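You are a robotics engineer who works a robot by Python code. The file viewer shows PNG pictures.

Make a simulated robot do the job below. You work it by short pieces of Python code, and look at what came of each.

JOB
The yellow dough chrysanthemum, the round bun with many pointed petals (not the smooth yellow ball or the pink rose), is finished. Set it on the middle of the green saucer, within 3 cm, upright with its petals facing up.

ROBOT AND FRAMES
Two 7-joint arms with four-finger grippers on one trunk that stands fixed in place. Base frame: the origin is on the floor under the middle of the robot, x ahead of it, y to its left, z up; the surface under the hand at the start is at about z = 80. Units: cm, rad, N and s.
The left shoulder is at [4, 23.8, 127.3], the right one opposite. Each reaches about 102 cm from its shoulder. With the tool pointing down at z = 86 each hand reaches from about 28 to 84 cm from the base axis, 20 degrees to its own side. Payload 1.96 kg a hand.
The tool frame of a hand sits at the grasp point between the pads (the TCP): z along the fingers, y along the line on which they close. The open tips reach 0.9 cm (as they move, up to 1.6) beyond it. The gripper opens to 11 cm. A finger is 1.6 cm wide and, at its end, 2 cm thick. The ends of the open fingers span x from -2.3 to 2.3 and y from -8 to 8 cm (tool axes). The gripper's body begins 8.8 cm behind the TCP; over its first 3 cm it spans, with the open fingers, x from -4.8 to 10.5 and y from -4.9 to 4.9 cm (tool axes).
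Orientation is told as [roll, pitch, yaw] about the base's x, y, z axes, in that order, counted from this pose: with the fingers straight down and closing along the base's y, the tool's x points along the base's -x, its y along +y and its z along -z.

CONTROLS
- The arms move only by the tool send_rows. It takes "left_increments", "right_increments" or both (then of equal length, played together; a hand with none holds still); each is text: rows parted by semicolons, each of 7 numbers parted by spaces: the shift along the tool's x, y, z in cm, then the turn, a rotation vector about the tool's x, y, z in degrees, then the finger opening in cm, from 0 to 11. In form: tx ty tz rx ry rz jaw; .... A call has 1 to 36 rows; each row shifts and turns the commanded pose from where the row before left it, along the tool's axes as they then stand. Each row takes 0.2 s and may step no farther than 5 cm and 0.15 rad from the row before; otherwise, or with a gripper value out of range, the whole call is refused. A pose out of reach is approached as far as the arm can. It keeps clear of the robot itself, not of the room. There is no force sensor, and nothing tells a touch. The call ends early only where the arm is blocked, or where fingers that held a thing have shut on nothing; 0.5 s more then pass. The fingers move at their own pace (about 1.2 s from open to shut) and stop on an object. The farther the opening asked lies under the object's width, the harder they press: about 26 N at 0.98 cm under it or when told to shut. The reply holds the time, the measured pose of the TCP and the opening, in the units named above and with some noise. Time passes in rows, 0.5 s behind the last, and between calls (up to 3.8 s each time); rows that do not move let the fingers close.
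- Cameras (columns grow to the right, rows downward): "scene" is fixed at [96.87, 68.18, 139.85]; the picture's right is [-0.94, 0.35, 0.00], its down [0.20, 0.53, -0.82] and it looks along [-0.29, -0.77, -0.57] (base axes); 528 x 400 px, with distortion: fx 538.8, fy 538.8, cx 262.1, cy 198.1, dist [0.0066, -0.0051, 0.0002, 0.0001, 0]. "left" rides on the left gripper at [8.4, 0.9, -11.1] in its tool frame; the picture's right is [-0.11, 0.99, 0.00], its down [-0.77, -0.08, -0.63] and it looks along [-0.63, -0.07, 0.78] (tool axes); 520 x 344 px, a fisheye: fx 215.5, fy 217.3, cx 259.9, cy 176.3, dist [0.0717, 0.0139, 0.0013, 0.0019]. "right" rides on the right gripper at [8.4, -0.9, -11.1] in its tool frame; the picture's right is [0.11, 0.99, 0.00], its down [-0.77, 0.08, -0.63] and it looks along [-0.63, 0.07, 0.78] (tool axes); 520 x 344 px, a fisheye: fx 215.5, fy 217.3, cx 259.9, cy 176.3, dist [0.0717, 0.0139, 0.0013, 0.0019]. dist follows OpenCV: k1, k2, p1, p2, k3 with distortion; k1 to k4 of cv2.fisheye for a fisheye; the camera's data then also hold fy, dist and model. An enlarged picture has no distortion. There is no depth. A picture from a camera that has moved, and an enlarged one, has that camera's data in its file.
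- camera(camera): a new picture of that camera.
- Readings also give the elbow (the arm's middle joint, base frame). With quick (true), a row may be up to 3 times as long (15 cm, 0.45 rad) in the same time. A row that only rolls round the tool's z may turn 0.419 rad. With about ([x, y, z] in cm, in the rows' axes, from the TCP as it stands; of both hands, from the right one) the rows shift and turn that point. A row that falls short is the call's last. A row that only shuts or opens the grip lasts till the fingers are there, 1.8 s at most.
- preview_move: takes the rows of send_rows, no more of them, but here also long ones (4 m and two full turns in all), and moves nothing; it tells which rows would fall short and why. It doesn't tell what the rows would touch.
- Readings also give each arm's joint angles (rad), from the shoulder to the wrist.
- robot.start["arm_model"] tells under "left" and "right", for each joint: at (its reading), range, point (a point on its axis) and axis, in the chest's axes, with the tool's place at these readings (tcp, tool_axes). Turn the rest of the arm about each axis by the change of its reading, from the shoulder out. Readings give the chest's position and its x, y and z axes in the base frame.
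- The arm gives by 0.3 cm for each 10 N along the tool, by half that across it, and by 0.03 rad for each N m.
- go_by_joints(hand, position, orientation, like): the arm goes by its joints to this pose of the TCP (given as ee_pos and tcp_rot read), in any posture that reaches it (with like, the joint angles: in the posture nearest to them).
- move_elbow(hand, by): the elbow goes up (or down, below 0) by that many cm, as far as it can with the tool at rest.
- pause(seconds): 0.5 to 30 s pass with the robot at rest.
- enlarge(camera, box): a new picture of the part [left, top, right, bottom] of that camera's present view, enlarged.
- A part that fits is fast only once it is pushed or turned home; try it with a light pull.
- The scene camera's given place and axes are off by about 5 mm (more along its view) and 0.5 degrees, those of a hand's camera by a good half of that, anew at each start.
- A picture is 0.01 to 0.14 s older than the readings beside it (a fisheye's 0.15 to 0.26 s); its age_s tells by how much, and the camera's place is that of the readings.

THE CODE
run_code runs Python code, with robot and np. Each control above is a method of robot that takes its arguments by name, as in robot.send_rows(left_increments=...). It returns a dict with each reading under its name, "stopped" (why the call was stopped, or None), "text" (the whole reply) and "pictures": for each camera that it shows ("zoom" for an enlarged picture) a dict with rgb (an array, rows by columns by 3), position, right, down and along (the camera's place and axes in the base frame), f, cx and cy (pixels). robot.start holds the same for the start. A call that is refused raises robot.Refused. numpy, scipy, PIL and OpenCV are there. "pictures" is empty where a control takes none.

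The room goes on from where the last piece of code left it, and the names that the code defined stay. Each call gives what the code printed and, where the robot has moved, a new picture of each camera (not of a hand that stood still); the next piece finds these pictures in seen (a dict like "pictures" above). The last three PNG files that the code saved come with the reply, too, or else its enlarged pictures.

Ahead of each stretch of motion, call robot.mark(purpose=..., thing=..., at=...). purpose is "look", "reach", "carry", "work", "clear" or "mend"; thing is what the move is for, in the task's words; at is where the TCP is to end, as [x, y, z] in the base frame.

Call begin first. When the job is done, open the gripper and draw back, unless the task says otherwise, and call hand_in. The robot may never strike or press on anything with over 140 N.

Request:
begin()

```text
The code runs in /workdir/runs/start0.
time: 0.0
left_ee_pos: [62.76, 33.75, 102.9]
left_tcp_rot: [0.0, 0.002, 0.155]
left_gripper_width: 10.99
left_joint angles: [1.302, 0.822, -1.183, 1.614, 2.171, -2.201, 1.67]
left_elbow: [35.47, 54.2, 119.82]
right_ee_pos: [57.85, -16.63, 101.78]
right_tcp_rot: [-0.001, 0.0, 0.152]
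right_gripper_width: 11.03
right_joint angles: [1.47, 0.627, -1.497, 1.808, 2.133, -1.957, 1.663]
right_elbow: [41.91, -47.18, 123.81]
chest position: [0.0, 0.04, 127.39]
chest axes: [[1.0, 0.0, 0.0], [0.0, 1.0, 0.0], [0.0, 0.0, 1.0]]
at 0 s; pictures: scene, right, left
```

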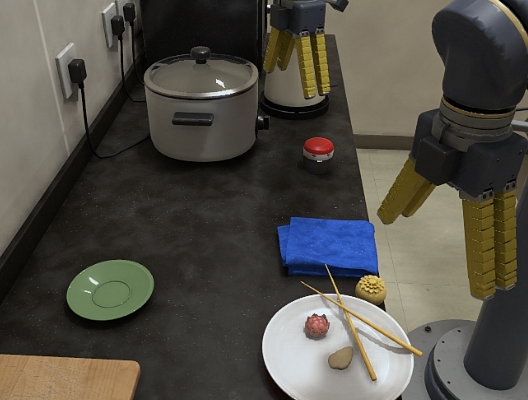

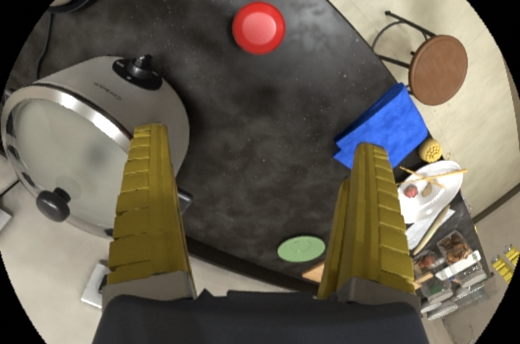

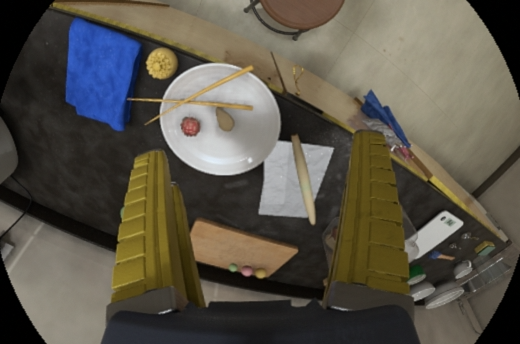

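```python
import numpy as np, cv2
from PIL import Image
S=robot.start
print(S.keys())
for k,p in S['pictures'].items():
    print(k,{a:(b if a!='rgb' else b.shape) for a,b in p.items()})
print(S['arm_model'])
Z={}
def zoom(name,cam,box):
    r=robot.enlarge(camera=cam,box=box)
    p=r['pictures']['zoom']; Z[name]=p
    print(name,{a:(b if a!='rgb' else b.shape) for a,b in p.items()})
    Image.fromarray(p['rgb']).save(name+'.png')
    return p
zoom('s_bun','scene',[325,255,415,325])
zoom('s_sau','scene',[55,245,170,335])
zoom('l_bun','left',[125,30,205,100])
```

```text
dict_keys(['stopped', 'text', 'time', 'left_ee_pos', 'left_tcp_rot', 'left_gripper_width', 'left_joint angles', 'left_elbow', 'right_ee_pos', 'right_tcp_rot', 'right_gripper_width', 'right_joint angles', 'right_elbow', 'chest position', 'chest axes', 'pictures', 'arm_model'])
scene {'position': array([ 96.87,  68.18, 139.85]), 'right': array([-0.9351,  0.3544,  0.    ]), 'down': array([ 0.2014,  0.5313, -0.8229]), 'along': array([-0.2917, -0.7695, -0.5681]), 'f': 538.8, 'cx': 262.1, 'cy': 198.1, 'fy': 538.8, 'dist': array([ 0.0066, -0.0051,  0.0002,  0.0001,  0.    ]), 'model': 'radial', 'age_s': 0.123, 'rgb': (400, 528, 3)}
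right {'position': array([ 49.67, -18.8 , 112.86]), 'right': array([-2.556e-01,  9.668e-01, -1.000e-04]), 'down': array([0.7509, 0.1986, 0.6298]), 'along': array([ 0.6089,  0.1608, -0.7767]), 'f': 215.5, 'cx': 259.9, 'cy': 176.3, 'fy': 217.3, 'dist': array([0.0717, 0.0139, 0.0013, 0.0019]), 'model': 'fisheye', 'age_s': 0.203, 'rgb': (344, 520, 3)}
left {'position': array([ 54.29,  33.4 , 114.15]), 'right': array([-0.0462,  0.9989, -0.0012]), 'down': array([0.7754, 0.0366, 0.6304]), 'along': array([ 0.6297,  0.0283, -0.7763]), 'f': 215.5, 'cx': 259.9, 'cy': 176.3, 'fy': 217.3, 'dist': array([0.0717, 0.0139, 0.0013, 0.0019]), 'model': 'fisheye', 'age_s': 0.198, 'rgb': (344, 520, 3)}
{'left': {'at': [1.30132, 0.82188, -1.18264, 1.61513, 2.17084, -2.20103, 1.67115], 'range': [[-1.15192, 2.96706], [-0.40143, 2.56563], [-2.56563, 2.56563], [0.03491, 2.51327], [-2.86234, 2.86234], [-2.86234, 2.86234], [-3.00197, 3.00197]], 'point': [[4.0, 16.11, 0.0], [4.0, 23.83, 0.0], [12.71, 33.56, -2.41], [35.53, 54.16, -7.41], [45.78, 49.21, -5.87], [62.7, 33.75, -1.38], [62.7, 33.75, -6.88]], 'axis': [[0.0, -1.0, 0.0], [0.2662, 0.0, 0.9639], [-0.6562, -0.7325, 0.1812], [0.0208, -0.2576, -0.966], [-0.7245, 0.662, -0.1921], [-0.8649, -0.0459, 0.4998], [-0.0004, 0.0, 1.0]], 'slides': [False, False, False, False, False, False, False], 'tcp': [62.71, 33.75, -24.17], 'tool_axes': [[-0.9883, -0.1528, -0.0004], [-0.1528, 0.9883, -0.0001], [0.0004, 0.0, -1.0]]}, 'right': {'at': [1.46974, 0.6264, -1.49802, 1.80746, 2.13279, -1.95634, 1.66347], 'range': [[-1.15192, 2.96706], [-0.40143, 2.56563], [-2.56563, 2.56563], [0.03491, 2.51327], [-2.86234, 2.86234], [-2.86234, 2.86234], [-3.00197, 3.00197]], 'point': [[4.0, -16.11, 0.0], [4.0, -23.83, 0.0], [14.7, -31.61, -1.08], [41.62, -47.1, -3.57], [48.88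, -38.21, -3.47], [57.84, -16.66, -2.72], [57.85, -16.66, -8.22]], 'axis': [[0.0, -1.0, 0.0], [-0.1008, 0.0, -0.9949], [0.806, -0.5862, -0.0817], [0.0582, -0.0589, 0.9966], [0.3836, 0.9229, 0.0321], [0.8403, 0.21, -0.4997], [0.0005, 0.0001, -1.0]], 'slides': [False, False, False, False, False, False, False], 'tcp': [57.85, -16.66, -25.5], 'tool_axes': [[-0.9884, -0.1516, -0.0005], [-0.1516, 0.9884, 0.0], [0.0005, 0.0001, -1.0]]}}
s_bun {'position': array([ 96.87,  68.18, 139.85]), 'right': array([-0.9351,  0.3544,  0.    ]), 'down': array([ 0.2014,  0.5313, -0.8229]), 'along': array([-0.2917, -0.7695, -0.5681]), 'f': 3073.5, 'cx': -351.1, 'cy': -324.2, 'age_s': 0.123, 'rgb': (399, 528, 3)}
s_sau {'position': array([ 96.87,  68.18, 139.85]), 'right': array([-0.9351,  0.3544,  0.    ]), 'down': array([ 0.2014,  0.5313, -0.8229]), 'along': array([-0.2917, -0.7695, -0.5681]), 'f': 2390.8, 'cx': 927.1, 'cy': -208.1, 'age_s': 0.123, 'rgb': (399, 528, 3)}
l_bun {'position': array([ 54.29,  33.4 , 114.15]), 'right': array([-0.0462,  0.9989, -0.0012]), 'down': array([0.7754, 0.0366, 0.6304]), 'along': array([ 0.6297,  0.0283, -0.7763]), 'f': 978.8, 'cx': 782.2, 'cy': 861.4, 'age_s': 0.198, 'rgb': (520, 520, 3)}
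at 0 s; pictures: s_bun.png, s_sau.png, l_bun.png
```

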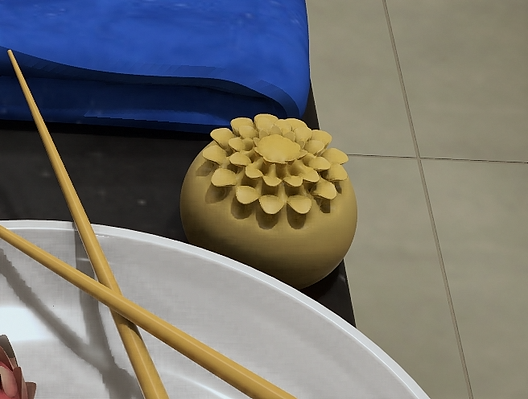

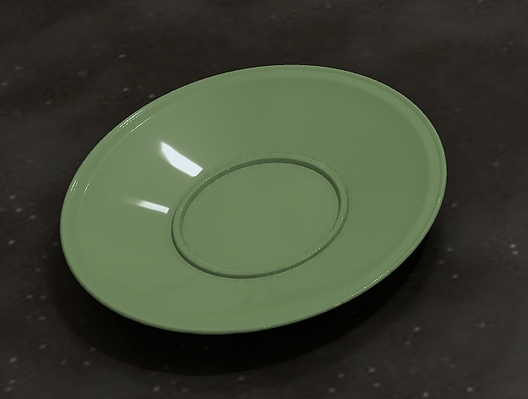

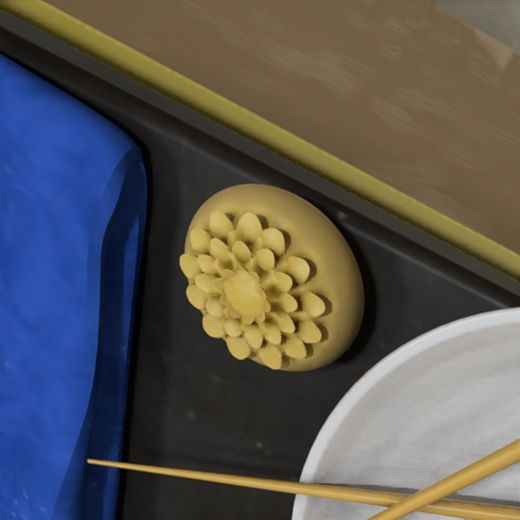

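```python
def ray(p,u,v):
    if 'model' in p:
        K=np.array([[p['f'],0,p['cx']],[0,p['fy'],p['cy']],[0,0,1]])
        pt=np.array([[[u,v]]],float)
        if p['model']=='fisheye': x,y=cv2.fisheye.undistortPoints(pt,K,np.array(p['dist']))[0,0]
        else: x,y=cv2.undistortPoints(pt,K,np.array(p['dist']))[0,0]
    else:
        x=(u-p['cx'])/p['f']; y=(v-p['cy'])/p.get('fy',p['f'])
    d=x*np.array(p['right'])+y*np.array(p['down'])+np.array(p['along'])
    return np.array(p['position'],float),d/np.linalg.norm(d)
def tri(*rs):
    A=np.zeros((3,3));b=np.zeros(3)
    for o,d in rs:
        M=np.eye(3)-np.outer(d,d);A+=M;b+=M@o
    x=np.linalg.solve(A,b)
    return x,[np.linalg.norm(np.cross(x-o,d)) for o,d in rs]
def onz(p,u,v,z):
    o,d=ray(p,u,v); return o+d*(z-o[2])/d[2]
def proj(p,X):
    d=np.array(X)-p['position']
    c=np.array([d@p['right'],d@p['down'],d@p['along']])
    if 'model' in p:
        K=np.array([[p['f'],0,p['cx']],[0,p['fy'],p['cy']],[0,0,1]])
        if p['model']=='fisheye':
            return cv2.fisheye.projectPoints(c.reshape(1,1,3),np.zeros(3),np.zeros(3),K,np.array(p['dist']))[0][0,0]
        return cv2.projectPoints(c.reshape(1,1,3),np.zeros(3),np.zeros(3),K,np.array(p['dist']))[0][0,0]
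    return np.array([p['cx']+p['f']*c[0]/c[2],p['cy']+p['f']*c[1]/c[2]])
np.set_printoptions(precision=2,suppress=True)
print('bun top',tri(ray(Z['s_bun'],279,148),ray(Z['l_bun'],243,296)))
print('bun ctr',tri(ray(Z['s_bun'],268,208),ray(Z['l_bun'],274,277)))
print('chop tip',tri(ray(Z['s_bun'],10,51),ray(Z['l_bun'],88,461)))
zoom('r_sau','right',[268,218,338,278])
zoom('r_bun','right',[405,125,455,175])
zoom('l_all','left',[95,15,295,190])
```

```text
bun top (array([60.02, 18.44, 83.33]), [np.float64(0.27054472721449924), np.float64(0.270544727214518)])
bun ctr (array([59.94, 18.33, 80.97]), [np.float64(0.31924753769476727), np.float64(0.3192475376947707)])
chop tip (array([64.82, 12.14, 82.99]), [np.float64(0.25838427477781095), np.float64(0.25838427477781833)])
r_sau {'position': array([ 49.67, -18.8 , 112.86]), 'right': array([-0.26,  0.97, -0.  ]), 'down': array([0.75, 0.2 , 0.63]), 'along': array([ 0.61,  0.16, -0.78]), 'f': 1441.8, 'cx': -54.8, 'cy': -251.2, 'age_s': 0.203, 'rgb': (520, 520, 3)}
r_bun {'position': array([ 49.67, -18.8 , 112.86]), 'right': array([-0.26,  0.97, -0.  ]), 'down': array([0.75, 0.2 , 0.63]), 'along': array([ 0.61,  0.16, -0.78]), 'f': 1285.4, 'cx': -981.0, 'cy': 459.9, 'age_s': 0.203, 'rgb': (520, 520, 3)}
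l_all {'position': array([ 54.29,  33.4 , 114.15]), 'right': array([-0.05,  1.  , -0.  ]), 'down': array([0.78, 0.04, 0.63]), 'along': array([ 0.63,  0.03, -0.78]), 'f': 410.0, 'cx': 441.2, 'cy': 458.6, 'age_s': 0.198, 'rgb': (520, 520, 3)}
at 0 s; pictures: r_sau.png, r_bun.png, l_all.png
```

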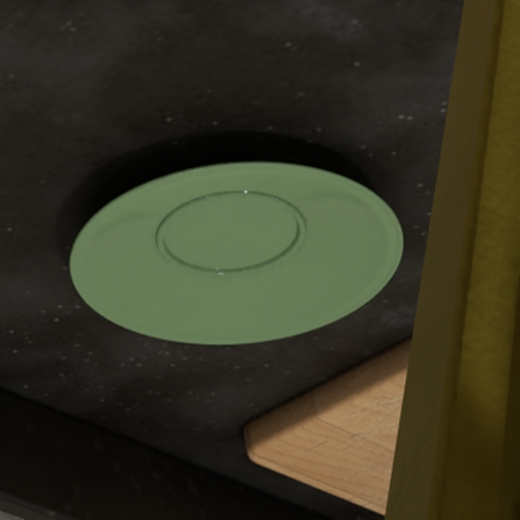

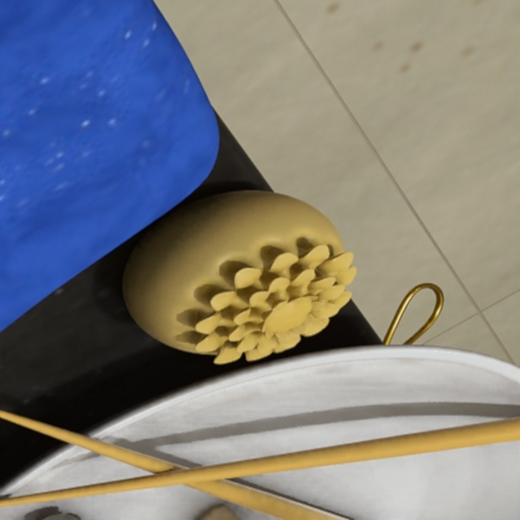

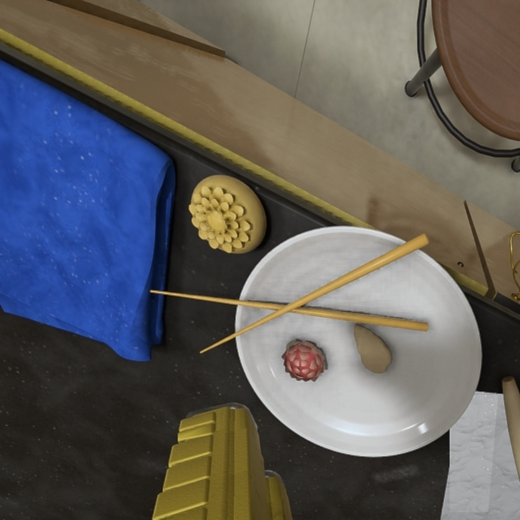

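```python
print('bun top',tri(ray(Z['s_bun'],279,148),ray(Z['l_bun'],243,296),ray(Z['r_bun'],288,316)))
print('bun top l,r',tri(ray(Z['l_bun'],243,296),ray(Z['r_bun'],288,316)))
print('sau ctr',tri(ray(Z['s_sau'],260,217),ray(Z['r_sau'],231,231)))
print('sau rim ctr',tri(ray(Z['s_sau'],253,199),ray(Z['r_sau'],236,253)))
from scipy.optimize import least_squares
def fitcircle(obs,x0):
    def res(x):
        return [np.linalg.norm(onz(p,u,v,x[2])[:2]-x[:2])-x[3] for p,pts in obs for u,v in pts]
    r=least_squares(res,x0); return r.x, np.abs(r.fun).max()
print('saucer rim',fitcircle([(Z['s_sau'],[(61,232),(290,65),(446,172),(213,333),(127,120),(375,280)]),(Z['r_sau'],[(70,265),(250,162),(403,240),(220,344)])],[95,10,82,7]))
print('saucer well',fitcircle([(Z['s_sau'],[(179,230),(272,158),(340,202),(245,276)]),(Z['r_sau'],[(161,237),(240,191),(300,226),(222,271)])],[95,10,80,3]))
print('plate rim',fitcircle([(Z['l_all'],[(235,325),(335,226),(482,355),(375,457),(255,267)]),(Z['s_bun'],[(20,220),(190,243),(300,291),(428,398)]),(Z['r_bun'],[(385,346),(200,380),(50,457)]),(S['pictures']['scene'],[(262,345),(414,362)])],[68,30,82,10]))
# top-down ortho views
def ortho(p,z,x0,x1,y0,y1,s=20):
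    xs=np.arange(x1,x0,-1/s); ys=np.arange(y1,y0,-1/s)
    X,Y=np.meshgrid(xs,ys,indexing='ij')
    d=np.stack([X,Y,np.full_like(X,z)],-1)-p['position']
    c=np.stack([d@p['right'],d@p['down'],d@p['along']],-1)
    u=p['cx']+p['f']*c[...,0]/c[...,2]; v=p['cy']+p['f']*c[...,1]/c[...,2]
    im=cv2.remap(p['rgb'],u.astype('f4'),v.astype('f4'),cv2.INTER_LINEAR)
    for x in range(int(x0),int(x1)+1):
        if x%5==0:
            r=int((x1-x)*s); cv2.line(im,(0,r),(im.shape[1],r),(255,0,0),1); cv2.putText(im,f'x{x}',(2,r-2),0,.4,(255,255,0))
    for y in range(int(y0),int(y1)+1):
        if y%5==0:
            r=int((y1-y)*s); cv2.line(im,(r,0),(r,im.shape[0]),(255,0,0),1); cv2.putText(im,f'y{y}',(r+2,12),0,.4,(255,255,0))
    return im
Image.fromarray(ortho(Z['l_all'],81.7,48,78,3,38)).save('o.png')
print('bun dia', 176/3073.5*((np.array([60,18.4,81])-Z['s_bun']['position'])@Z['s_bun']['along']))
zoom('s_all','scene',[250,200,450,400])
```

```text
bun top (array([59.71, 18.68, 83.59]), [np.float64(0.6080869498668867), np.float64(0.20706262105841852), np.float64(0.6787143082042048)])
bun top l,r (array([59.45, 18.94, 83.66]), [np.float64(0.37627287195404485), np.float64(0.3762728719540204)])
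sau ctr (array([96.78,  4.93, 80.68]), [np.float64(0.7629475502626091), np.float64(0.7629475502626117)])
sau rim ctr (array([96.87,  5.02, 81.61]), [np.float64(0.7847736269174599), np.float64(0.7847736269174914)])
saucer rim (array([96.64,  4.32, 81.85,  6.47]), np.float64(0.9814153840888098))
saucer well (array([96.56,  4.64, 80.54,  2.87]), np.float64(0.8309341776084369))
plate rim (array([70.27, 27.02, 82.01, 10.28]), np.float64(0.5689415093601369))
bun dia 4.723876305189523
s_all {'position': array([ 96.87,  68.18, 139.85]), 'right': array([-0.94,  0.35,  0.  ]), 'down': array([ 0.2 ,  0.53, -0.82]), 'along': array([-0.29, -0.77, -0.57]), 'f': 1076.4, 'cx': 88.4, 'cy': -3.9, 'age_s': 0.123, 'rgb': (399, 528, 3)}
at 0 s; pictures: o.png, s_all.png
```

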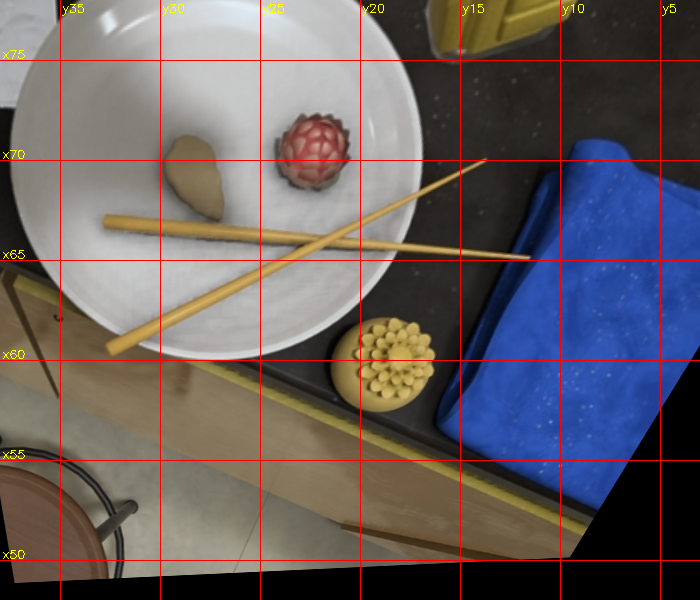

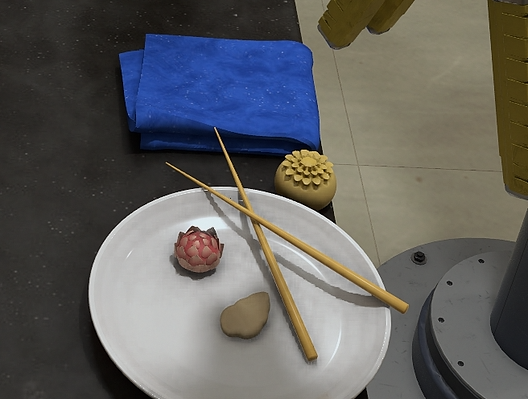

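```python
from scipy.spatial.transform import Rotation as Rot
AM=S['arm_model']; CH=np.array([0,0,127.3])
def fk(q,side='left',full=False):
    m=AM[side]; R=np.eye(3); t=np.zeros(3); pts=[]
    for i in range(7):
        a=np.array(m['axis'][i]);a/=np.linalg.norm(a); p=np.array(m['point'][i])
        pts.append(R@p+t+CH)
        Ri=Rot.from_rotvec(a*(q[i]-m['at'][i])).as_matrix()
        t=R@(p-Ri@p)+t; R=R@Ri
    P=R@np.array(m['tcp'])+t+CH; T=R@np.array(m['tool_axes']).T
    return (P,T,pts) if full else (P,T)
for q4 in [0.035,0.1,0.2,0.3,0.35,0.4,0.5,0.6,0.7]:
    q=np.array(AM['left']['at']);q[3]=q4
    P,T,pts=fk(q,full=True); print(q4,np.linalg.norm(pts[5]-pts[1]),np.linalg.norm(P-pts[5]))
zoom('s_grip','scene',[360,110,528,310]);zoom('s_rgrip','scene',[245,0,355,110]);zoom('l_sau','left',[95,170,215,270])
```

```text
0.035 78.70723033634538 22.790002193944613
0.1 78.83734295971992 22.79000219394461
0.2 78.87745320473441 22.790002193944613
0.3 78.72349420200237 22.790002193944595
0.35 78.57384482976326 22.790002193944613
0.4 78.3758689239553 22.790002193944613
0.5 77.835487772956 22.790002193944606
0.6 77.10376744812199 22.790002193944602
0.7 76.18262925807562 22.790002193944602
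s_grip {'position': array([ 96.87,  68.18, 139.85]), 'right': array([-0.94,  0.35,  0.  ]), 'down': array([ 0.2 ,  0.53, -0.82]), 'along': array([-0.29, -0.77, -0.57]), 'f': 1075.9, 'cx': -10.7, 'cy': 175.8, 'age_s': 0.123, 'rgb': (399, 528, 3)}
s_rgrip {'position': array([ 96.87,  68.18, 139.85]), 'right': array([-0.94,  0.35,  0.  ]), 'down': array([ 0.2 ,  0.53, -0.82]), 'along': array([-0.29, -0.77, -0.57]), 'f': 1956.3, 'cx': 126.4, 'cy': 718.9, 'age_s': 0.123, 'rgb': (399, 528, 3)}
l_sau {'position': array([ 54.29,  33.4 , 114.15]), 'right': array([-0.05,  1.  , -0.  ]), 'down': array([0.78, 0.04, 0.63]), 'along': array([ 0.63,  0.03, -0.78]), 'f': 698.8, 'cx': 667.0, 'cy': 83.9, 'age_s': 0.198, 'rgb': (520, 520, 3)}
at 0 s; pictures: s_grip.png, s_rgrip.png, l_sau.png
```

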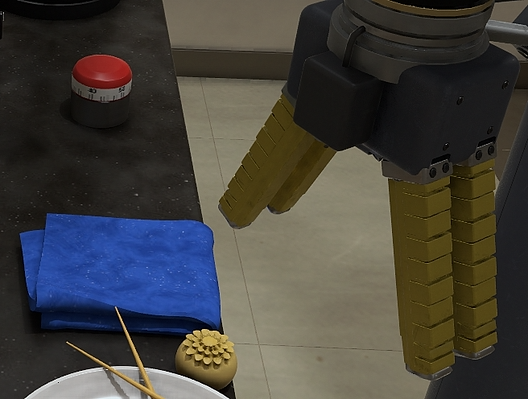

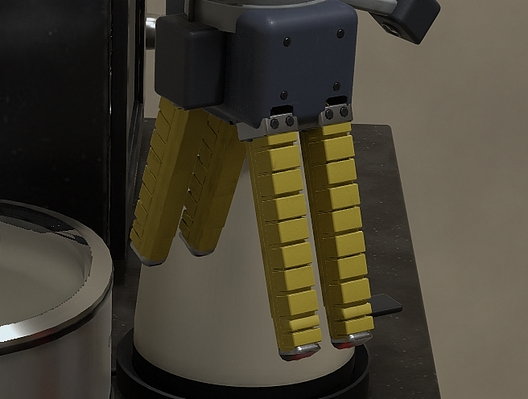

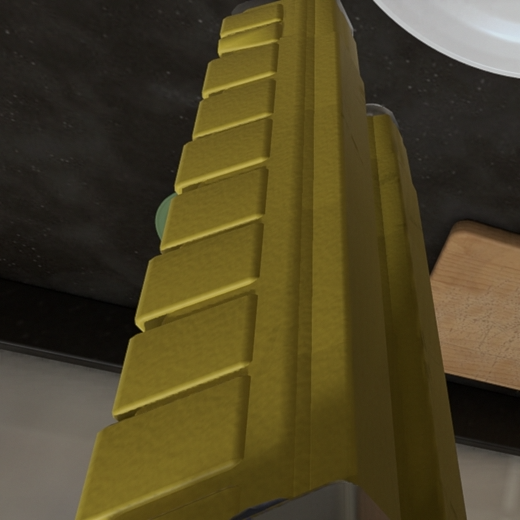

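```python
R0=np.diag([-1.,1,-1])
def toolR(rpy): return Rot.from_euler('xyz',rpy).as_matrix()@R0
PL=np.array(S['left_ee_pos']);TL=toolR(S['left_tcp_rot'])
def on_tool_x(p,u,v,x,P=PL,T=TL):
    o,d=ray(p,u,v);o=T.T@(o-P);d=T.T@d
    return o+d*(x-o[0])/d[0]
pl=S['pictures']['left']
for n,(u,v) in dict(tip_out=(136,156),tip_in=(165,150),base_out=(110,300),base_in=(187,290),rtip_in=(354,131),rtip_out=(384,134),rbase_in=(328,283),rbase_out=(410,295)).items():
    print(n,on_tool_x(pl,u,v,2.3))
for k in ['left','right','scene']:
    Image.fromarray(S['pictures'][k]['rgb']).resize((S['pictures'][k]['rgb'].shape[1]*2,S['pictures'][k]['rgb'].shape[0]*2),Image.LANCZOS).save(k+'2.png')
```

```text
tip_out [ 2.3  -7.83 -0.51]
tip_in [ 2.3  -5.73 -0.26]
base_out [ 2.3  -4.71 -9.42]
base_in [ 2.3  -1.96 -8.82]
rtip_in [ 2.3   5.94 -0.14]
rtip_out [ 2.3   7.69 -0.69]
rbase_in [ 2.3   2.27 -8.76]
rbase_out [ 2.3   4.6  -9.54]
at 0 s; pictures: left2.png, right2.png, scene2.png
```

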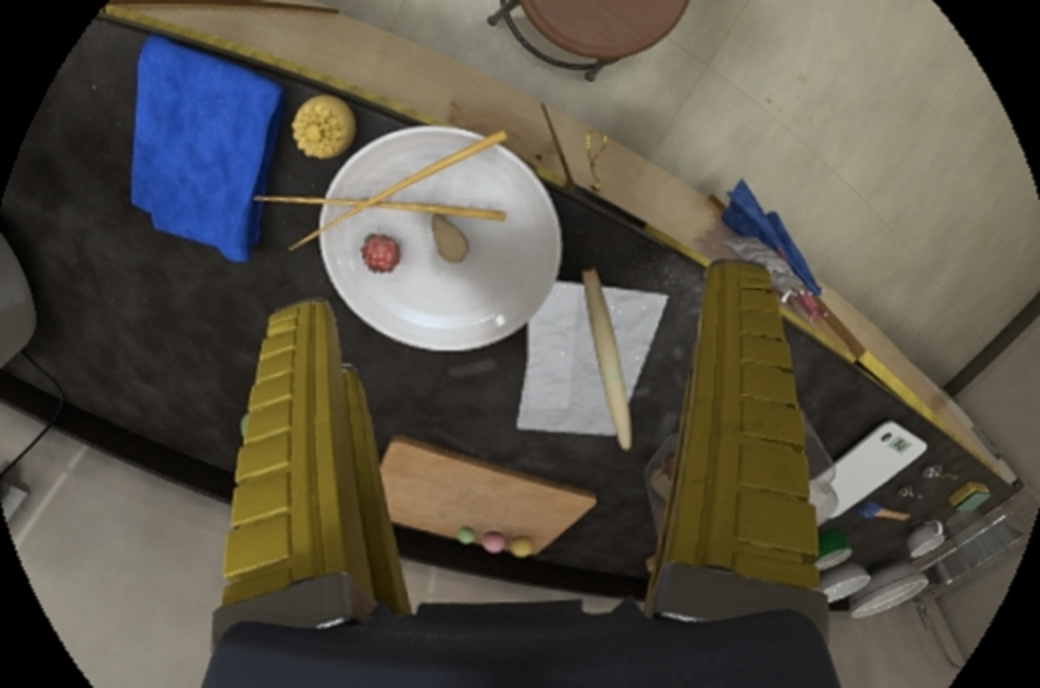

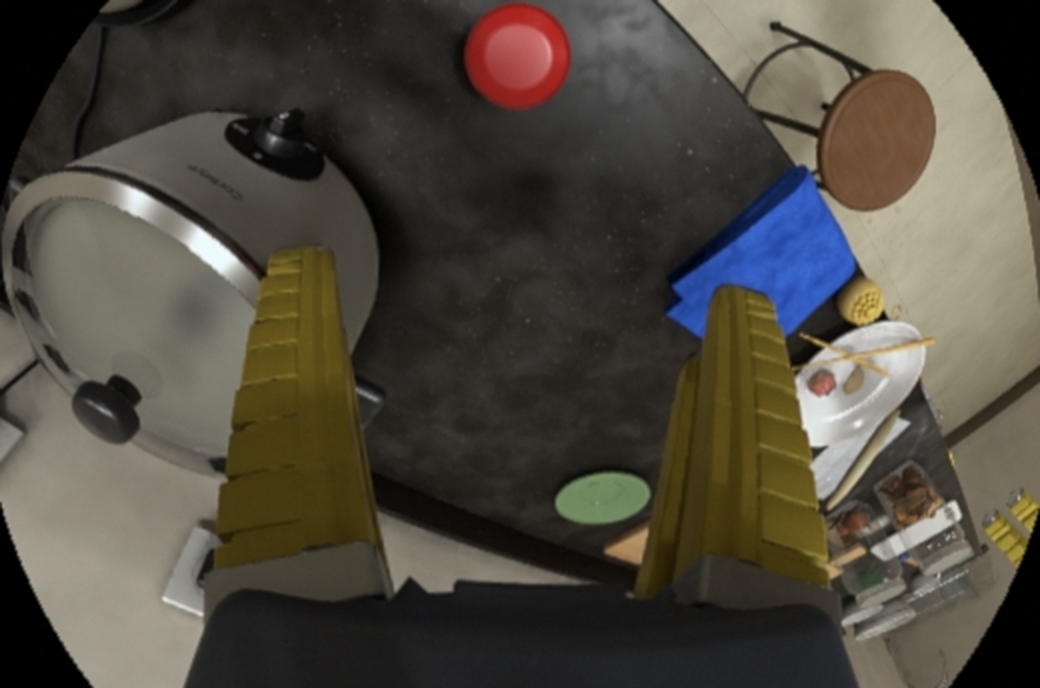

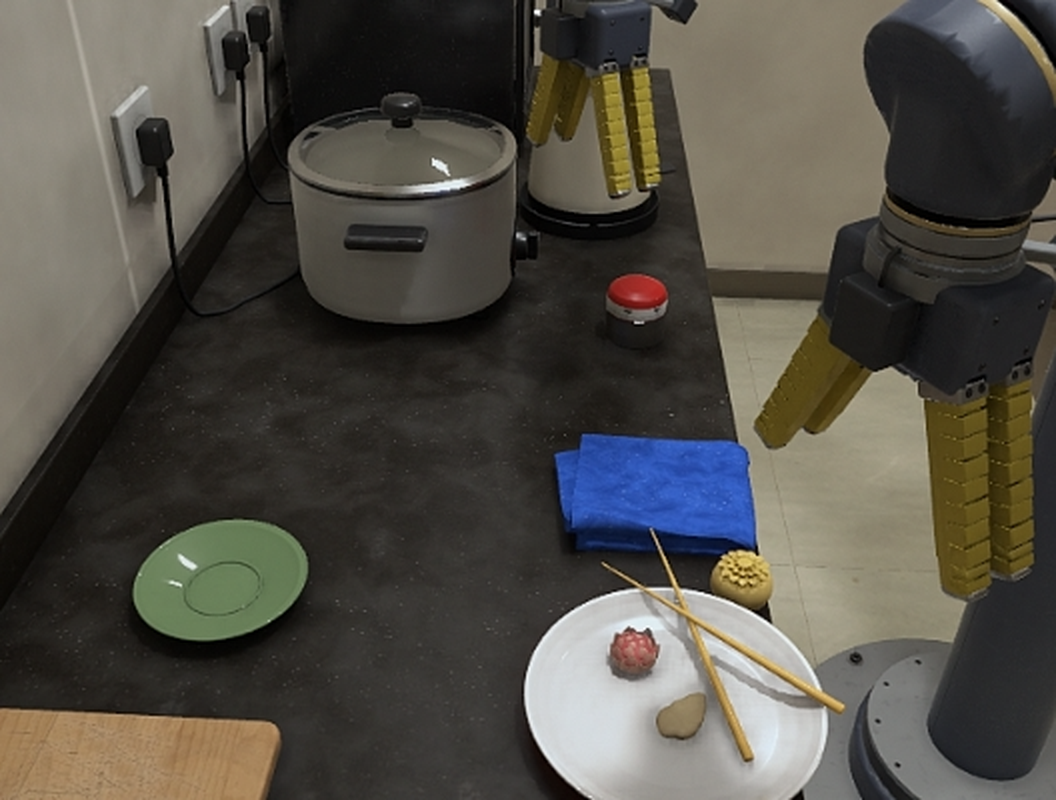

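```python
zoom('s_pl','scene',[280,240,440,390]);zoom('l_pl','left',[115,35,265,150]);zoom('r_pl','right',[385,125,480,215])
```

```text
s_pl {'position': array([ 96.87,  68.18, 139.85]), 'right': array([-0.94,  0.35,  0.  ]), 'down': array([ 0.2 ,  0.53, -0.82]), 'along': array([-0.29, -0.77, -0.57]), 'f': 1435.6, 'cx': 3.3, 'cy': -111.7, 'age_s': 0.123, 'rgb': (399, 528, 3)}
l_pl {'position': array([ 54.29,  33.4 , 114.15]), 'right': array([-0.05,  1.  , -0.  ]), 'down': array([0.78, 0.04, 0.63]), 'along': array([ 0.63,  0.03, -0.78]), 'f': 582.0, 'cx': 504.4, 'cy': 539.1, 'age_s': 0.198, 'rgb': (520, 520, 3)}
r_pl {'position': array([ 49.67, -18.8 , 112.86]), 'right': array([-0.26,  0.97, -0.  ]), 'down': array([0.75, 0.2 , 0.63]), 'along': array([ 0.61,  0.16, -0.78]), 'f': 665.0, 'cx': -423.3, 'cy': 287.2, 'age_s': 0.203, 'rgb': (520, 520, 3)}
at 0 s; pictures: s_pl.png, l_pl.png, r_pl.png
```

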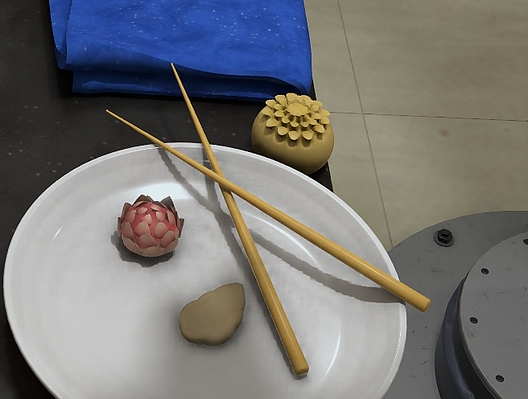

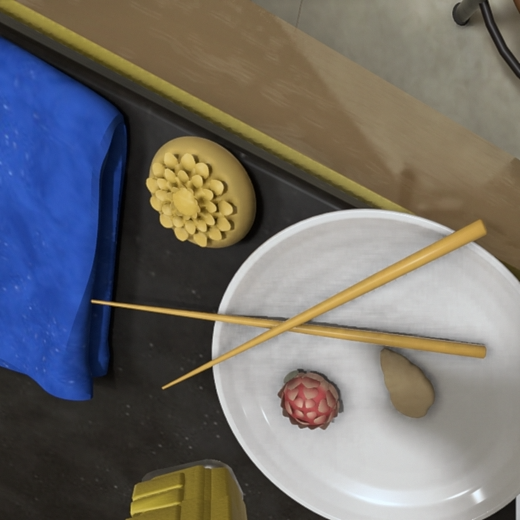

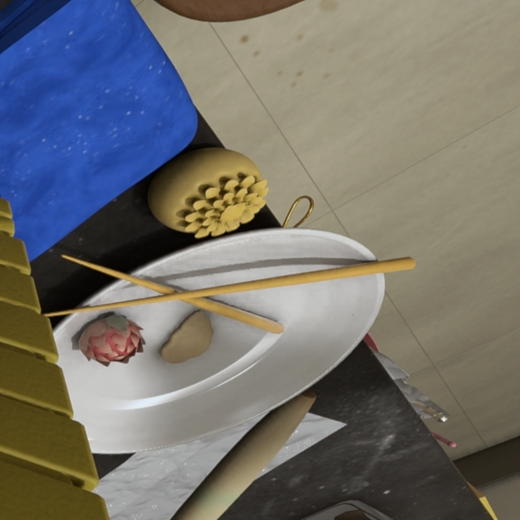

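```python
zoom('s_bd','scene',[40,255,230,399]);zoom('l_bd','left',[175,200,305,295]);zoom('r_tm','right',[220,0,300,70])
```

```text
s_bd {'position': array([ 96.87,  68.18, 139.85]), 'right': array([-0.94,  0.35,  0.  ]), 'down': array([ 0.2 ,  0.53, -0.82]), 'along': array([-0.29, -0.77, -0.57]), 'f': 1495.5, 'cx': 616.4, 'cy': -157.9, 'age_s': 0.123, 'rgb': (399, 528, 3)}
l_bd {'position': array([ 54.29,  33.4 , 114.15]), 'right': array([-0.05,  1.  , -0.  ]), 'down': array([0.78, 0.04, 0.63]), 'along': array([ 0.63,  0.03, -0.78]), 'f': 768.8, 'cx': 343.3, 'cy': -20.4, 'age_s': 0.198, 'rgb': (520, 520, 3)}
r_tm {'position': array([ 49.67, -18.8 , 112.86]), 'right': array([-0.26,  0.97, -0.  ]), 'down': array([0.75, 0.2 , 0.63]), 'along': array([ 0.61,  0.16, -0.78]), 'f': 1116.6, 'cx': 259.2, 'cy': 1102.7, 'age_s': 0.203, 'rgb': (520, 520, 3)}
at 0 s; pictures: s_bd.png, l_bd.png, r_tm.png
```

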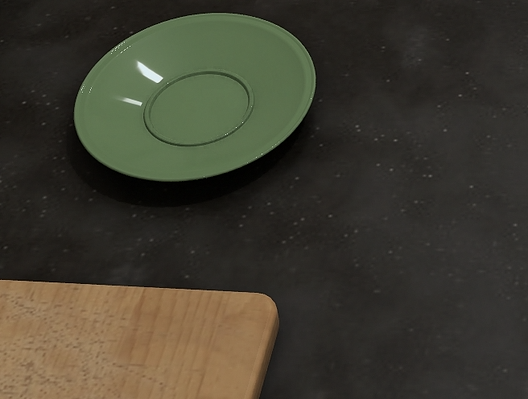

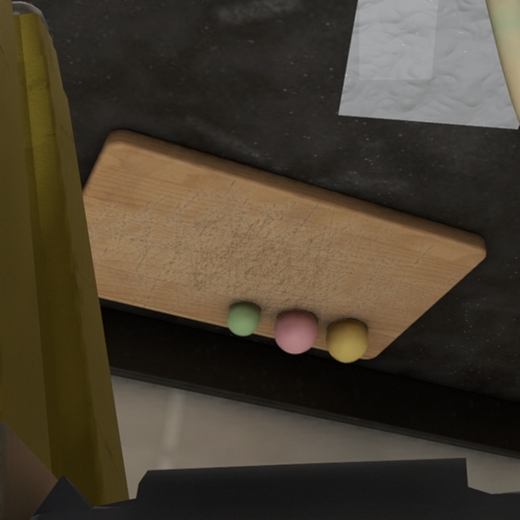

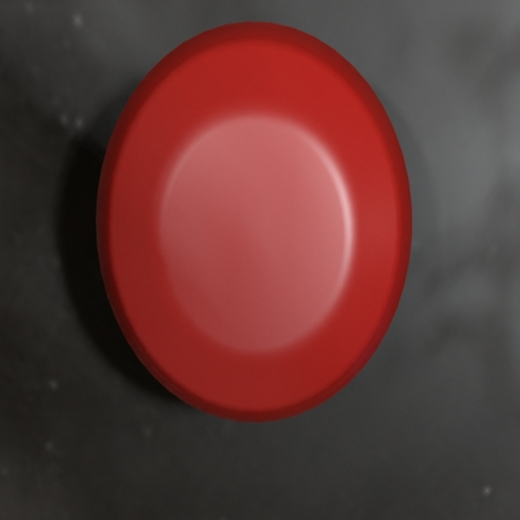

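```python
zoom('s_cl','scene',[265,200,395,300]);zoom('l_cl','left',[55,10,185,140]);zoom('r_cl','right',[325,70,450,185])
```

```text
s_cl {'position': array([ 96.87,  68.18, 139.85]), 'right': array([-0.94,  0.35,  0.  ]), 'down': array([ 0.2 ,  0.53, -0.82]), 'along': array([-0.29, -0.77, -0.57]), 'f': 2151.0, 'cx': -6.9, 'cy': -7.7, 'age_s': 0.123, 'rgb': (399, 528, 3)}
l_cl {'position': array([ 54.29,  33.4 , 114.15]), 'right': array([-0.05,  1.  , -0.  ]), 'down': array([0.78, 0.04, 0.63]), 'along': array([ 0.63,  0.03, -0.78]), 'f': 449.1, 'cx': 682.3, 'cy': 573.5, 'age_s': 0.198, 'rgb': (520, 520, 3)}
r_cl {'position': array([ 49.67, -18.8 , 112.86]), 'right': array([-0.26,  0.97, -0.  ]), 'down': array([0.75, 0.2 , 0.63]), 'along': array([ 0.61,  0.16, -0.78]), 'f': 589.5, 'cx': -182.8, 'cy': 439.9, 'age_s': 0.203, 'rgb': (520, 520, 3)}
at 0 s; pictures: s_cl.png, l_cl.png, r_cl.png
```

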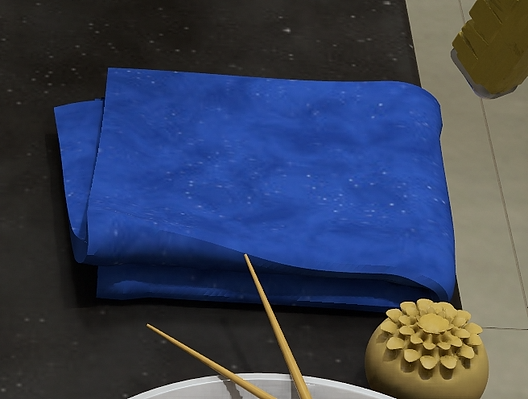

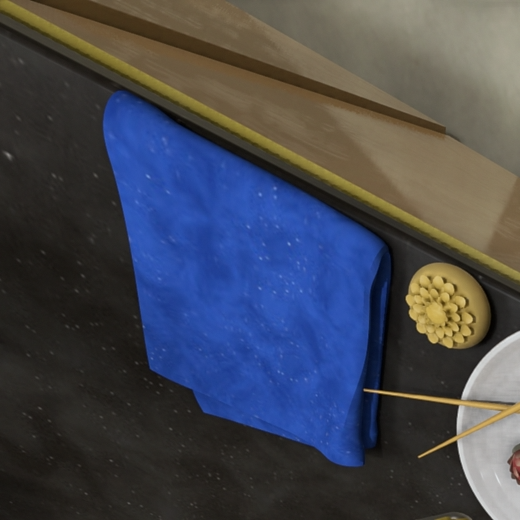

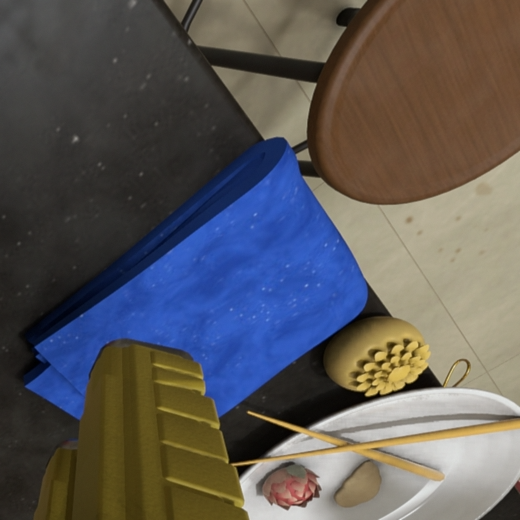

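```python
Z['s_raw']=S['pictures']['scene'];Z['l_raw']=S['pictures']['left'];Z['r_raw']=S['pictures']['right']
OBS={'bun':[('s_bun',279,148),('l_bun',243,296),('r_bun',288,316)],
'c1t':[('s_bun',10,51),('l_bun',88,461),('r_pl',62,256)],
'c2t':[('s_pl',107,110),('l_pl',163,388)],
'c1b':[('s_pl',302,372),('l_pl',486,351),('r_pl',281,328)],
'c2b':[('s_pl',427,306),('l_pl',484,227),('r_pl',414,263)],
'clA':[('s_cl',108,68),('l_cl',150,369),('r_cl',35,347)],
'clB':[('s_cl',54,107),('l_cl',203,412),('r_cl',24,385)],
'sau':[('s_sau',260,217),('r_sau',231,231)],
'brd':[('s_bd',272,297),('l_bd',112,143),('r_sau',246,437)],
'tim':[('s_raw',318.5,144.5),('r_tm',256,233)]}
CORR={c:np.zeros(6) for c in 'slr'}
def cam(n,corr=None):
    p=dict(Z[n]);c=(corr or CORR).get(n.split('_')[0],np.zeros(6));R=Rot.from_rotvec(c[3:]).as_matrix()
    p['position']=p['position']+c[:3]
    for k in('right','down','along'):p[k]=R@p[k]
    return p
names=list(OBS)
X0=np.concatenate([np.zeros(18)]+[tri(*[ray(Z[n],u,v) for n,u,v in OBS[k]])[0] for k in names])
def res(x):
    corr={c:x[6*i:6*i+6] for i,c in enumerate('slr')};r=[]
    r+=list(corr['s'][:3]/0.45)+list(corr['s'][3:]/0.007)
    for c in 'lr': r+=list(corr[c][:3]/0.25)+list(corr[c][3:]/0.004)
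    for i,k in enumerate(names):
        X=x[18+3*i:21+3*i]
        for n,u,v in OBS[k]:
            o,d=ray(cam(n,corr),u,v);r+=list(np.cross(X-o,d)/(0.15 if k in('brd','tim') else 0.06))
    return np.array(r)
r=least_squares(res,X0);x=r.x
CORR={c:x[6*i:6*i+6] for i,c in enumerate('slr')}
cov=np.linalg.inv(r.jac.T@r.jac)
print(r.cost,{c:(v[:3],np.degrees(v[3:])) for c,v in CORR.items()})
PT={}
for i,k in enumerate(names): PT[k]=x[18+3*i:21+3*i];print(k,PT[k],np.sqrt(np.diag(cov))[18+3*i:21+3*i])
print('saucer rim',fitcircle([(cam('s_sau'),[(61,232),(290,65),(446,172),(213,333),(127,120),(375,280)]),(cam('r_sau'),[(70,265),(250,162),(403,240),(220,344)]),(cam('l_sau'),[(155,220)])],[95,10,82,7]))
print('saucer well',fitcircle([(cam('s_sau'),[(179,230),(272,158),(340,202),(245,276)]),(cam('r_sau'),[(161,237),(240,191),(300,226),(222,271)])],[95,10,80,3]))
print('plate rim',fitcircle([(cam('l_all'),[(235,325),(335,226),(482,355),(375,457),(255,267)]),(cam('s_bun'),[(20,220),(190,243),(300,291),(428,398)]),(cam('r_bun'),[(385,346),(200,380),(50,457)]),(cam('s_raw'),[(262,345),(414,362)])],[68,30,82,10]))
print('cloth speck',tri(ray(cam('s_cl'),367,208),ray(cam('l_cl'),289,240)))
# counter edge
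for z in (79.5,80,80.5):
    print(z,[onz(cam(n),u,v,z)[:2]@np.array([np.cos(np.radians(-24)),np.sin(np.radians(-24))]) for n,u,v in [('s_bun',313,90),('s_bun',355,320),('s_cl',406,3),('r_bun',217,108),('r_bun',380,338),('r_cl',165,3),('r_pl',455,487)]])
```

```text
2228.499078144391 {'s': (array([-1.1 , -5.02, -1.7 ]), array([-0.09,  3.05, -1.09])), 'l': (array([-1.18, -1.88,  0.84]), array([-1.35, -1.16, -0.91])), 'r': (array([ 1.52,  3.43, -0.31]), array([0.76, 0.01, 1.13]))}
bun [58.44 17.61 87.94] [0.19 0.19 0.25]
c1t [62.69 11.95 87.74] [0.19 0.2  0.25]
c2t [67.24 13.43 87.06] [0.2  0.2  0.26]
c1b [65.12 30.29 85.3 ] [0.2  0.2  0.26]
c2b [58.93 30.14 86.95] [0.2  0.2  0.26]
clA [62.25 -0.79 87.37] [0.2  0.21 0.26]
clB [64.94  0.14 86.72] [0.2  0.21 0.26]
sau [91.7   6.27 85.01] [0.26 0.22 0.27]
brd [94.71 14.45 84.94] [0.3  0.23 0.3 ]
tim [ 51.2  -14.81  91.95] [0.23 0.27 0.35]
saucer rim (array([91.44,  5.32, 86.19,  5.91]), np.float64(1.580140752653234))
saucer well (array([91.45,  5.99, 84.87,  2.59]), np.float64(0.8624833915986081))
plate rim (array([67.8 , 25.19, 86.72,  9.26]), np.float64(0.1902974857552202))
cloth speck (array([55.72,  9.58, 85.92]), [np.float64(0.33290034811665337), np.float64(0.3329003481166505)])
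79.5 [np.float64(42.01807172785301), np.float64(42.23093493473989), np.float64(41.57988572477044), np.float64(42.99191630736699), np.float64(42.62900048256628), np.float64(43.80812281952113), np.float64(41.991887657172626)]
80 [np.float64(42.18674484530778), np.float64(42.397793247625124), np.float64(41.752294677893246), np.float64(43.143534531567695), np.float64(42.78610915023658), np.float64(43.94739290289061), np.float64(42.15863501159216)]
80.5 [np.float64(42.355417962762544), np.float64(42.564651560510356), np.float64(41.92470363101606), np.float64(43.29515275576839), np.float64(42.9432178179069), np.float64(44.08666298626011), np.float64(42.325382366011695)]
at 0 s; pictures: none, as the robot has not moved
```

```python
for k in names:
    print(k,*tri(*[ray(Z[n],u,v) for n,u,v in OBS[k]]))
print(tri(ray(Z['s_bd'],272,297),ray(Z['l_bd'],112,143)), onz(Z['r_sau'],246,437,81.5))
```

```text
bun [59.71 18.68 83.59] [np.float64(0.6080869498668867), np.float64(0.20706262105841852), np.float64(0.6787143082042048)]
c1t [64.51 12.47 83.25] [np.float64(0.6050851227613315), np.float64(0.16771292648862776), np.float64(0.6509262639589742)]
c2t [69.8  13.97 82.5 ] [np.float64(0.29088957554385036), np.float64(0.2908895755438519)]
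c1b [67.05 32.65 80.98] [np.float64(0.8248850780320982), np.float64(0.26246653046915747), np.float64(0.8162423959458457)]
c2b [60.19 32.44 82.76] [np.float64(0.7486621230241138), np.float64(0.2737998666410662), np.float64(0.8054050956199117)]
clA [64.17 -1.98 82.2 ] [np.float64(0.6018664416352711), np.float64(0.12639646764090665), np.float64(0.6526846234625171)]
clB [67.2  -0.93 81.53] [np.float64(0.6094096874075182), np.float64(0.1523575383761024), np.float64(0.6740064720706309)]
sau [96.78  4.93 80.68] [np.float64(0.7629475502626091), np.float64(0.7629475502626117)]
brd [100.14  14.7   80.29] [np.float64(5.0684058061260036), np.float64(4.447107603317328), np.float64(8.460124943659387)]
tim [ 50.72 -19.01  85.68] [np.float64(0.5922296919233406), np.float64(0.5922296919233458)]
(array([95.7 , 19.59, 81.59]), [np.float64(0.39378718171620736), np.float64(0.39378718171619126)]) [109.87  11.32  81.5 ]
at 0 s; pictures: none, as the robot has not moved
```

```python
OBS['brd']=OBS['brd'][:2]
X0=np.concatenate([np.zeros(18)]+[tri(*[ray(Z[n],u,v) for n,u,v in OBS[k]])[0] for k in names])
def res(x):
    corr={c:x[6*i:6*i+6] for i,c in enumerate('slr')};r=[]
    r+=list(corr['s'][:3]/0.45)+list(corr['s'][3:]/0.007)
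    for c in 'lr': r+=list(corr[c][:3]/0.25)+list(corr[c][3:]/0.004)
    for i,k in enumerate(names):
        X=x[18+3*i:21+3*i]
        for n,u,v in OBS[k]:
            o,d=ray(cam(n,corr),u,v);r+=list(np.cross(X-o,d)/np.linalg.norm(X-o)/(0.003 if k in('brd','tim') else 0.0012))
    return np.array(r)
r=least_squares(res,X0);x=r.x
CORR={c:x[6*i:6*i+6] for i,c in enumerate('slr')}
cov=np.linalg.inv(r.jac.T@r.jac)
print(r.cost,{c:(v[:3],np.degrees(v[3:])) for c,v in CORR.items()})
PT={}
for i,k in enumerate(names): PT[k]=x[18+3*i:21+3*i];print(k,PT[k],np.sqrt(np.diag(cov))[18+3*i:21+3*i])
print('saucer rim',fitcircle([(cam('s_sau'),[(61,232),(290,65),(446,172),(213,333),(127,120),(375,280)]),(cam('r_sau'),[(70,265),(250,162),(403,240),(220,344)]),(cam('l_sau'),[(155,220)])],[95,10,82,7]))
print('saucer well',fitcircle([(cam('s_sau'),[(179,230),(272,158),(340,202),(245,276)]),(cam('r_sau'),[(161,237),(240,191),(300,226),(222,271)])],[95,10,80,3]))
print('plate rim',fitcircle([(cam('l_all'),[(235,325),(335,226),(482,355),(375,457),(255,267)]),(cam('s_bun'),[(20,220),(190,243),(300,291),(428,398)]),(cam('r_bun'),[(385,346),(200,380),(50,457)]),(cam('s_raw'),[(262,345),(414,362)])],[68,30,82,10]))
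print('cloth speck',tri(ray(cam('s_cl'),367,208),ray(cam('l_cl'),289,240)))
for z in (79.5,80,80.5):
    print(z,np.array([onz(cam(n),u,v,z)[:2]@np.array([np.cos(np.radians(-24)),np.sin(np.radians(-24))]) for n,u,v in [('s_bun',313,90),('s_bun',355,320),('s_cl',406,3),('r_bun',217,108),('r_bun',380,338),('r_cl',165,3),('r_pl',455,487)]]))
# plane sweep for heights
def patch(p,z,x,y,w,s=15):
    xs=np.arange(x+w,x-w,-1/s); ys=np.arange(y+w,y-w,-1/s)
    X,Y=np.meshgrid(xs,ys,indexing='ij')
    d=np.stack([X,Y,np.full_like(X,z)],-1)-p['position']
    c=np.stack([d@p['right'],d@p['down'],d@p['along']],-1)
    u=p['cx']+p['f']*c[...,0]/c[...,2]; v=p['cy']+p['f']*c[...,1]/c[...,2]
    g=cv2.remap(p['rgb'].astype('f4').mean(2),u.astype('f4'),v.astype('f4'),cv2.INTER_LINEAR)
    g=cv2.GaussianBlur(g,(0,0),1)-cv2.GaussianBlur(g,(0,0),5);g-=g.mean();return g/np.linalg.norm(g)
def sweep(a,b,x,y,w,zs=np.arange(78.5,84,0.05)):
    c=[(patch(cam(a),z,x,y,w)*patch(cam(b),z,x,y,w)).sum() for z in zs];i=np.argmax(c);return round(zs[i],2),round(c[i],2)
for xy in [(57.5,12),(60,11),(58,7),(55,5),(62,6)]:
    print(xy,sweep('s_cl','l_cl',*xy,1.8),sweep('r_cl','l_cl',*xy,1.8))
```

```text
5.845018868778783 {'s': (array([-0.32,  0.33,  0.05]), array([0.32, 0.49, 0.17])), 'l': (array([-0.16, -0.07, -0.06]), array([-0.  ,  0.07, -0.06])), 'r': (array([ 0.26, -0.03,  0.05]), array([-0.04, -0.18, -0.31]))}
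bun [59.61 18.83 83.67] [0.2  0.2  0.27]
c1t [64.38 12.59 83.28] [0.2  0.2  0.27]
c2t [69.28 14.38 82.73] [0.21 0.22 0.3 ]
c1b [66.94 32.79 81.02] [0.21 0.22 0.29]
c2b [60.12 32.59 82.86] [0.2  0.21 0.29]
clA [64.   -1.85 82.22] [0.21 0.21 0.29]
clB [67.03 -0.83 81.53] [0.21 0.21 0.29]
sau [96.64  4.95 80.54] [0.3  0.24 0.31]
brd [95.12 19.85 81.46] [0.35 0.29 0.38]
tim [ 50.56 -18.78  85.6 ] [0.22 0.26 0.53]
saucer rim (array([96.6 ,  4.91, 81.8 ,  6.43]), np.float64(0.05940676871718065))
saucer well (array([96.64,  4.9 , 80.59,  2.78]), np.float64(0.07976102510835004))
plate rim (array([69.77, 27.27, 82.3 , 10.11]), np.float64(0.16396630785580335))
cloth speck (array([56.71,  9.48, 80.64]), [np.float64(0.2932010294869594), np.float64(0.29320102948694227)])
79.5 [44.49 44.43 44.66 44.45 44.43 44.65 45.03]
80 [44.62 44.56 44.79 44.58 44.57 44.78 45.15]
80.5 [44.75 44.69 44.92 44.71 44.7  44.91 45.28]
(57.5, 12) (np.float64(82.2), np.float32(0.85)) (np.float64(82.2), np.float32(0.69))
(60, 11) (np.float64(82.2), np.float32(0.79)) (np.float64(82.15), np.float32(0.59))
(58, 7) (np.float64(82.1), np.float32(0.97)) (np.float64(82.1), np.float32(0.94))
(55, 5) (np.float64(82.65), np.float32(0.85)) (np.float64(82.65), np.float32(0.67))
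(62, 6) (np.float64(82.1), np.float32(0.98)) (np.float64(79.55), np.float32(0.17))
at 0 s; pictures: none, as the robot has not moved
```

```python
for xy in [(90,12),(91,11),(88,10)]: print(xy,sweep('s_bd','r_sau',*xy,2))
for xy in [(91,20),(92,22)]: print(xy,sweep('s_bd','l_bd',*xy,2))
for xy in [(75,11),(73,12)]: print(xy,sweep('s_pl','l_pl',*xy,1.5))
for xy in [(52,-5),(55,-6)]: print(xy,sweep('s_cl','r_cl',*xy,1.5),sweep('l_cl','r_cl',*xy,1.5))
sil=[('s_bun',[(180,205),(186,176),(200,153),(357,212),(352,186),(346,253),(325,276),(187,236)]),
('l_bun',[(255,184),(212,196),(190,226),(305,201),(345,240),(364,295),(352,342),(322,365),(298,371)]),
('r_bun',[(124,285),(135,248),(165,217),(210,197),(262,191),(310,205),(337,233),(135,322),(165,346)])]
def resb(x):
    r=[]
    for n,pts in sil:
        for u,v in pts:
            o,d=ray(cam(n),u,v);sc=np.array([x[3],x[3],x[4]]);o=(o-x[:3])/sc;d=d/sc;d/=np.linalg.norm(d)
            r.append(np.linalg.norm(np.cross(o,d))-1)
    return r
r=least_squares(resb,[59.6,18.8,81.6,2.35,1.6]);print(r.x,np.abs(r.fun).max())
BUN=r.x
Image.fromarray(ortho(cam('l_pl'),82.25,52,72,8,28,35)).save('o1.png')
Image.fromarray(ortho(cam('s_pl'),82.25,52,72,8,28,35)).save('o2.png')
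Image.fromarray(ortho(cam('r_pl'),82.25,52,72,8,28,35)).save('o3.png')
```

```text
(90, 12) (np.float64(80.2), np.float32(0.1))
(91, 11) (np.float64(81.65), np.float32(0.87))
(88, 10) (np.float64(80.0), np.float32(0.34))
(91, 20) (np.float64(80.1), np.float32(0.84))
(92, 22) (np.float64(80.1), np.float32(0.85))
(75, 11) (np.float64(78.75), np.float32(0.18))
(73, 12) (np.float64(80.0), np.float32(0.74))
code11:32: RuntimeWarning: invalid value encountered in divide
  g=cv2.GaussianBlur(g,(0,0),1)-cv2.GaussianBlur(g,(0,0),5);g-=g.mean();return g/np.linalg.norm(g)
(52, -5) (np.float64(82.4), np.float32(nan)) (np.float64(81.25), np.float32(nan))
(55, -6) (np.float64(82.45), np.float32(nan)) (np.float64(82.65), np.float32(nan))
[59.6  18.87 81.46  2.33  2.09] 0.03640346238937897
at 0 s; pictures: o1.png, o2.png, o3.png
```

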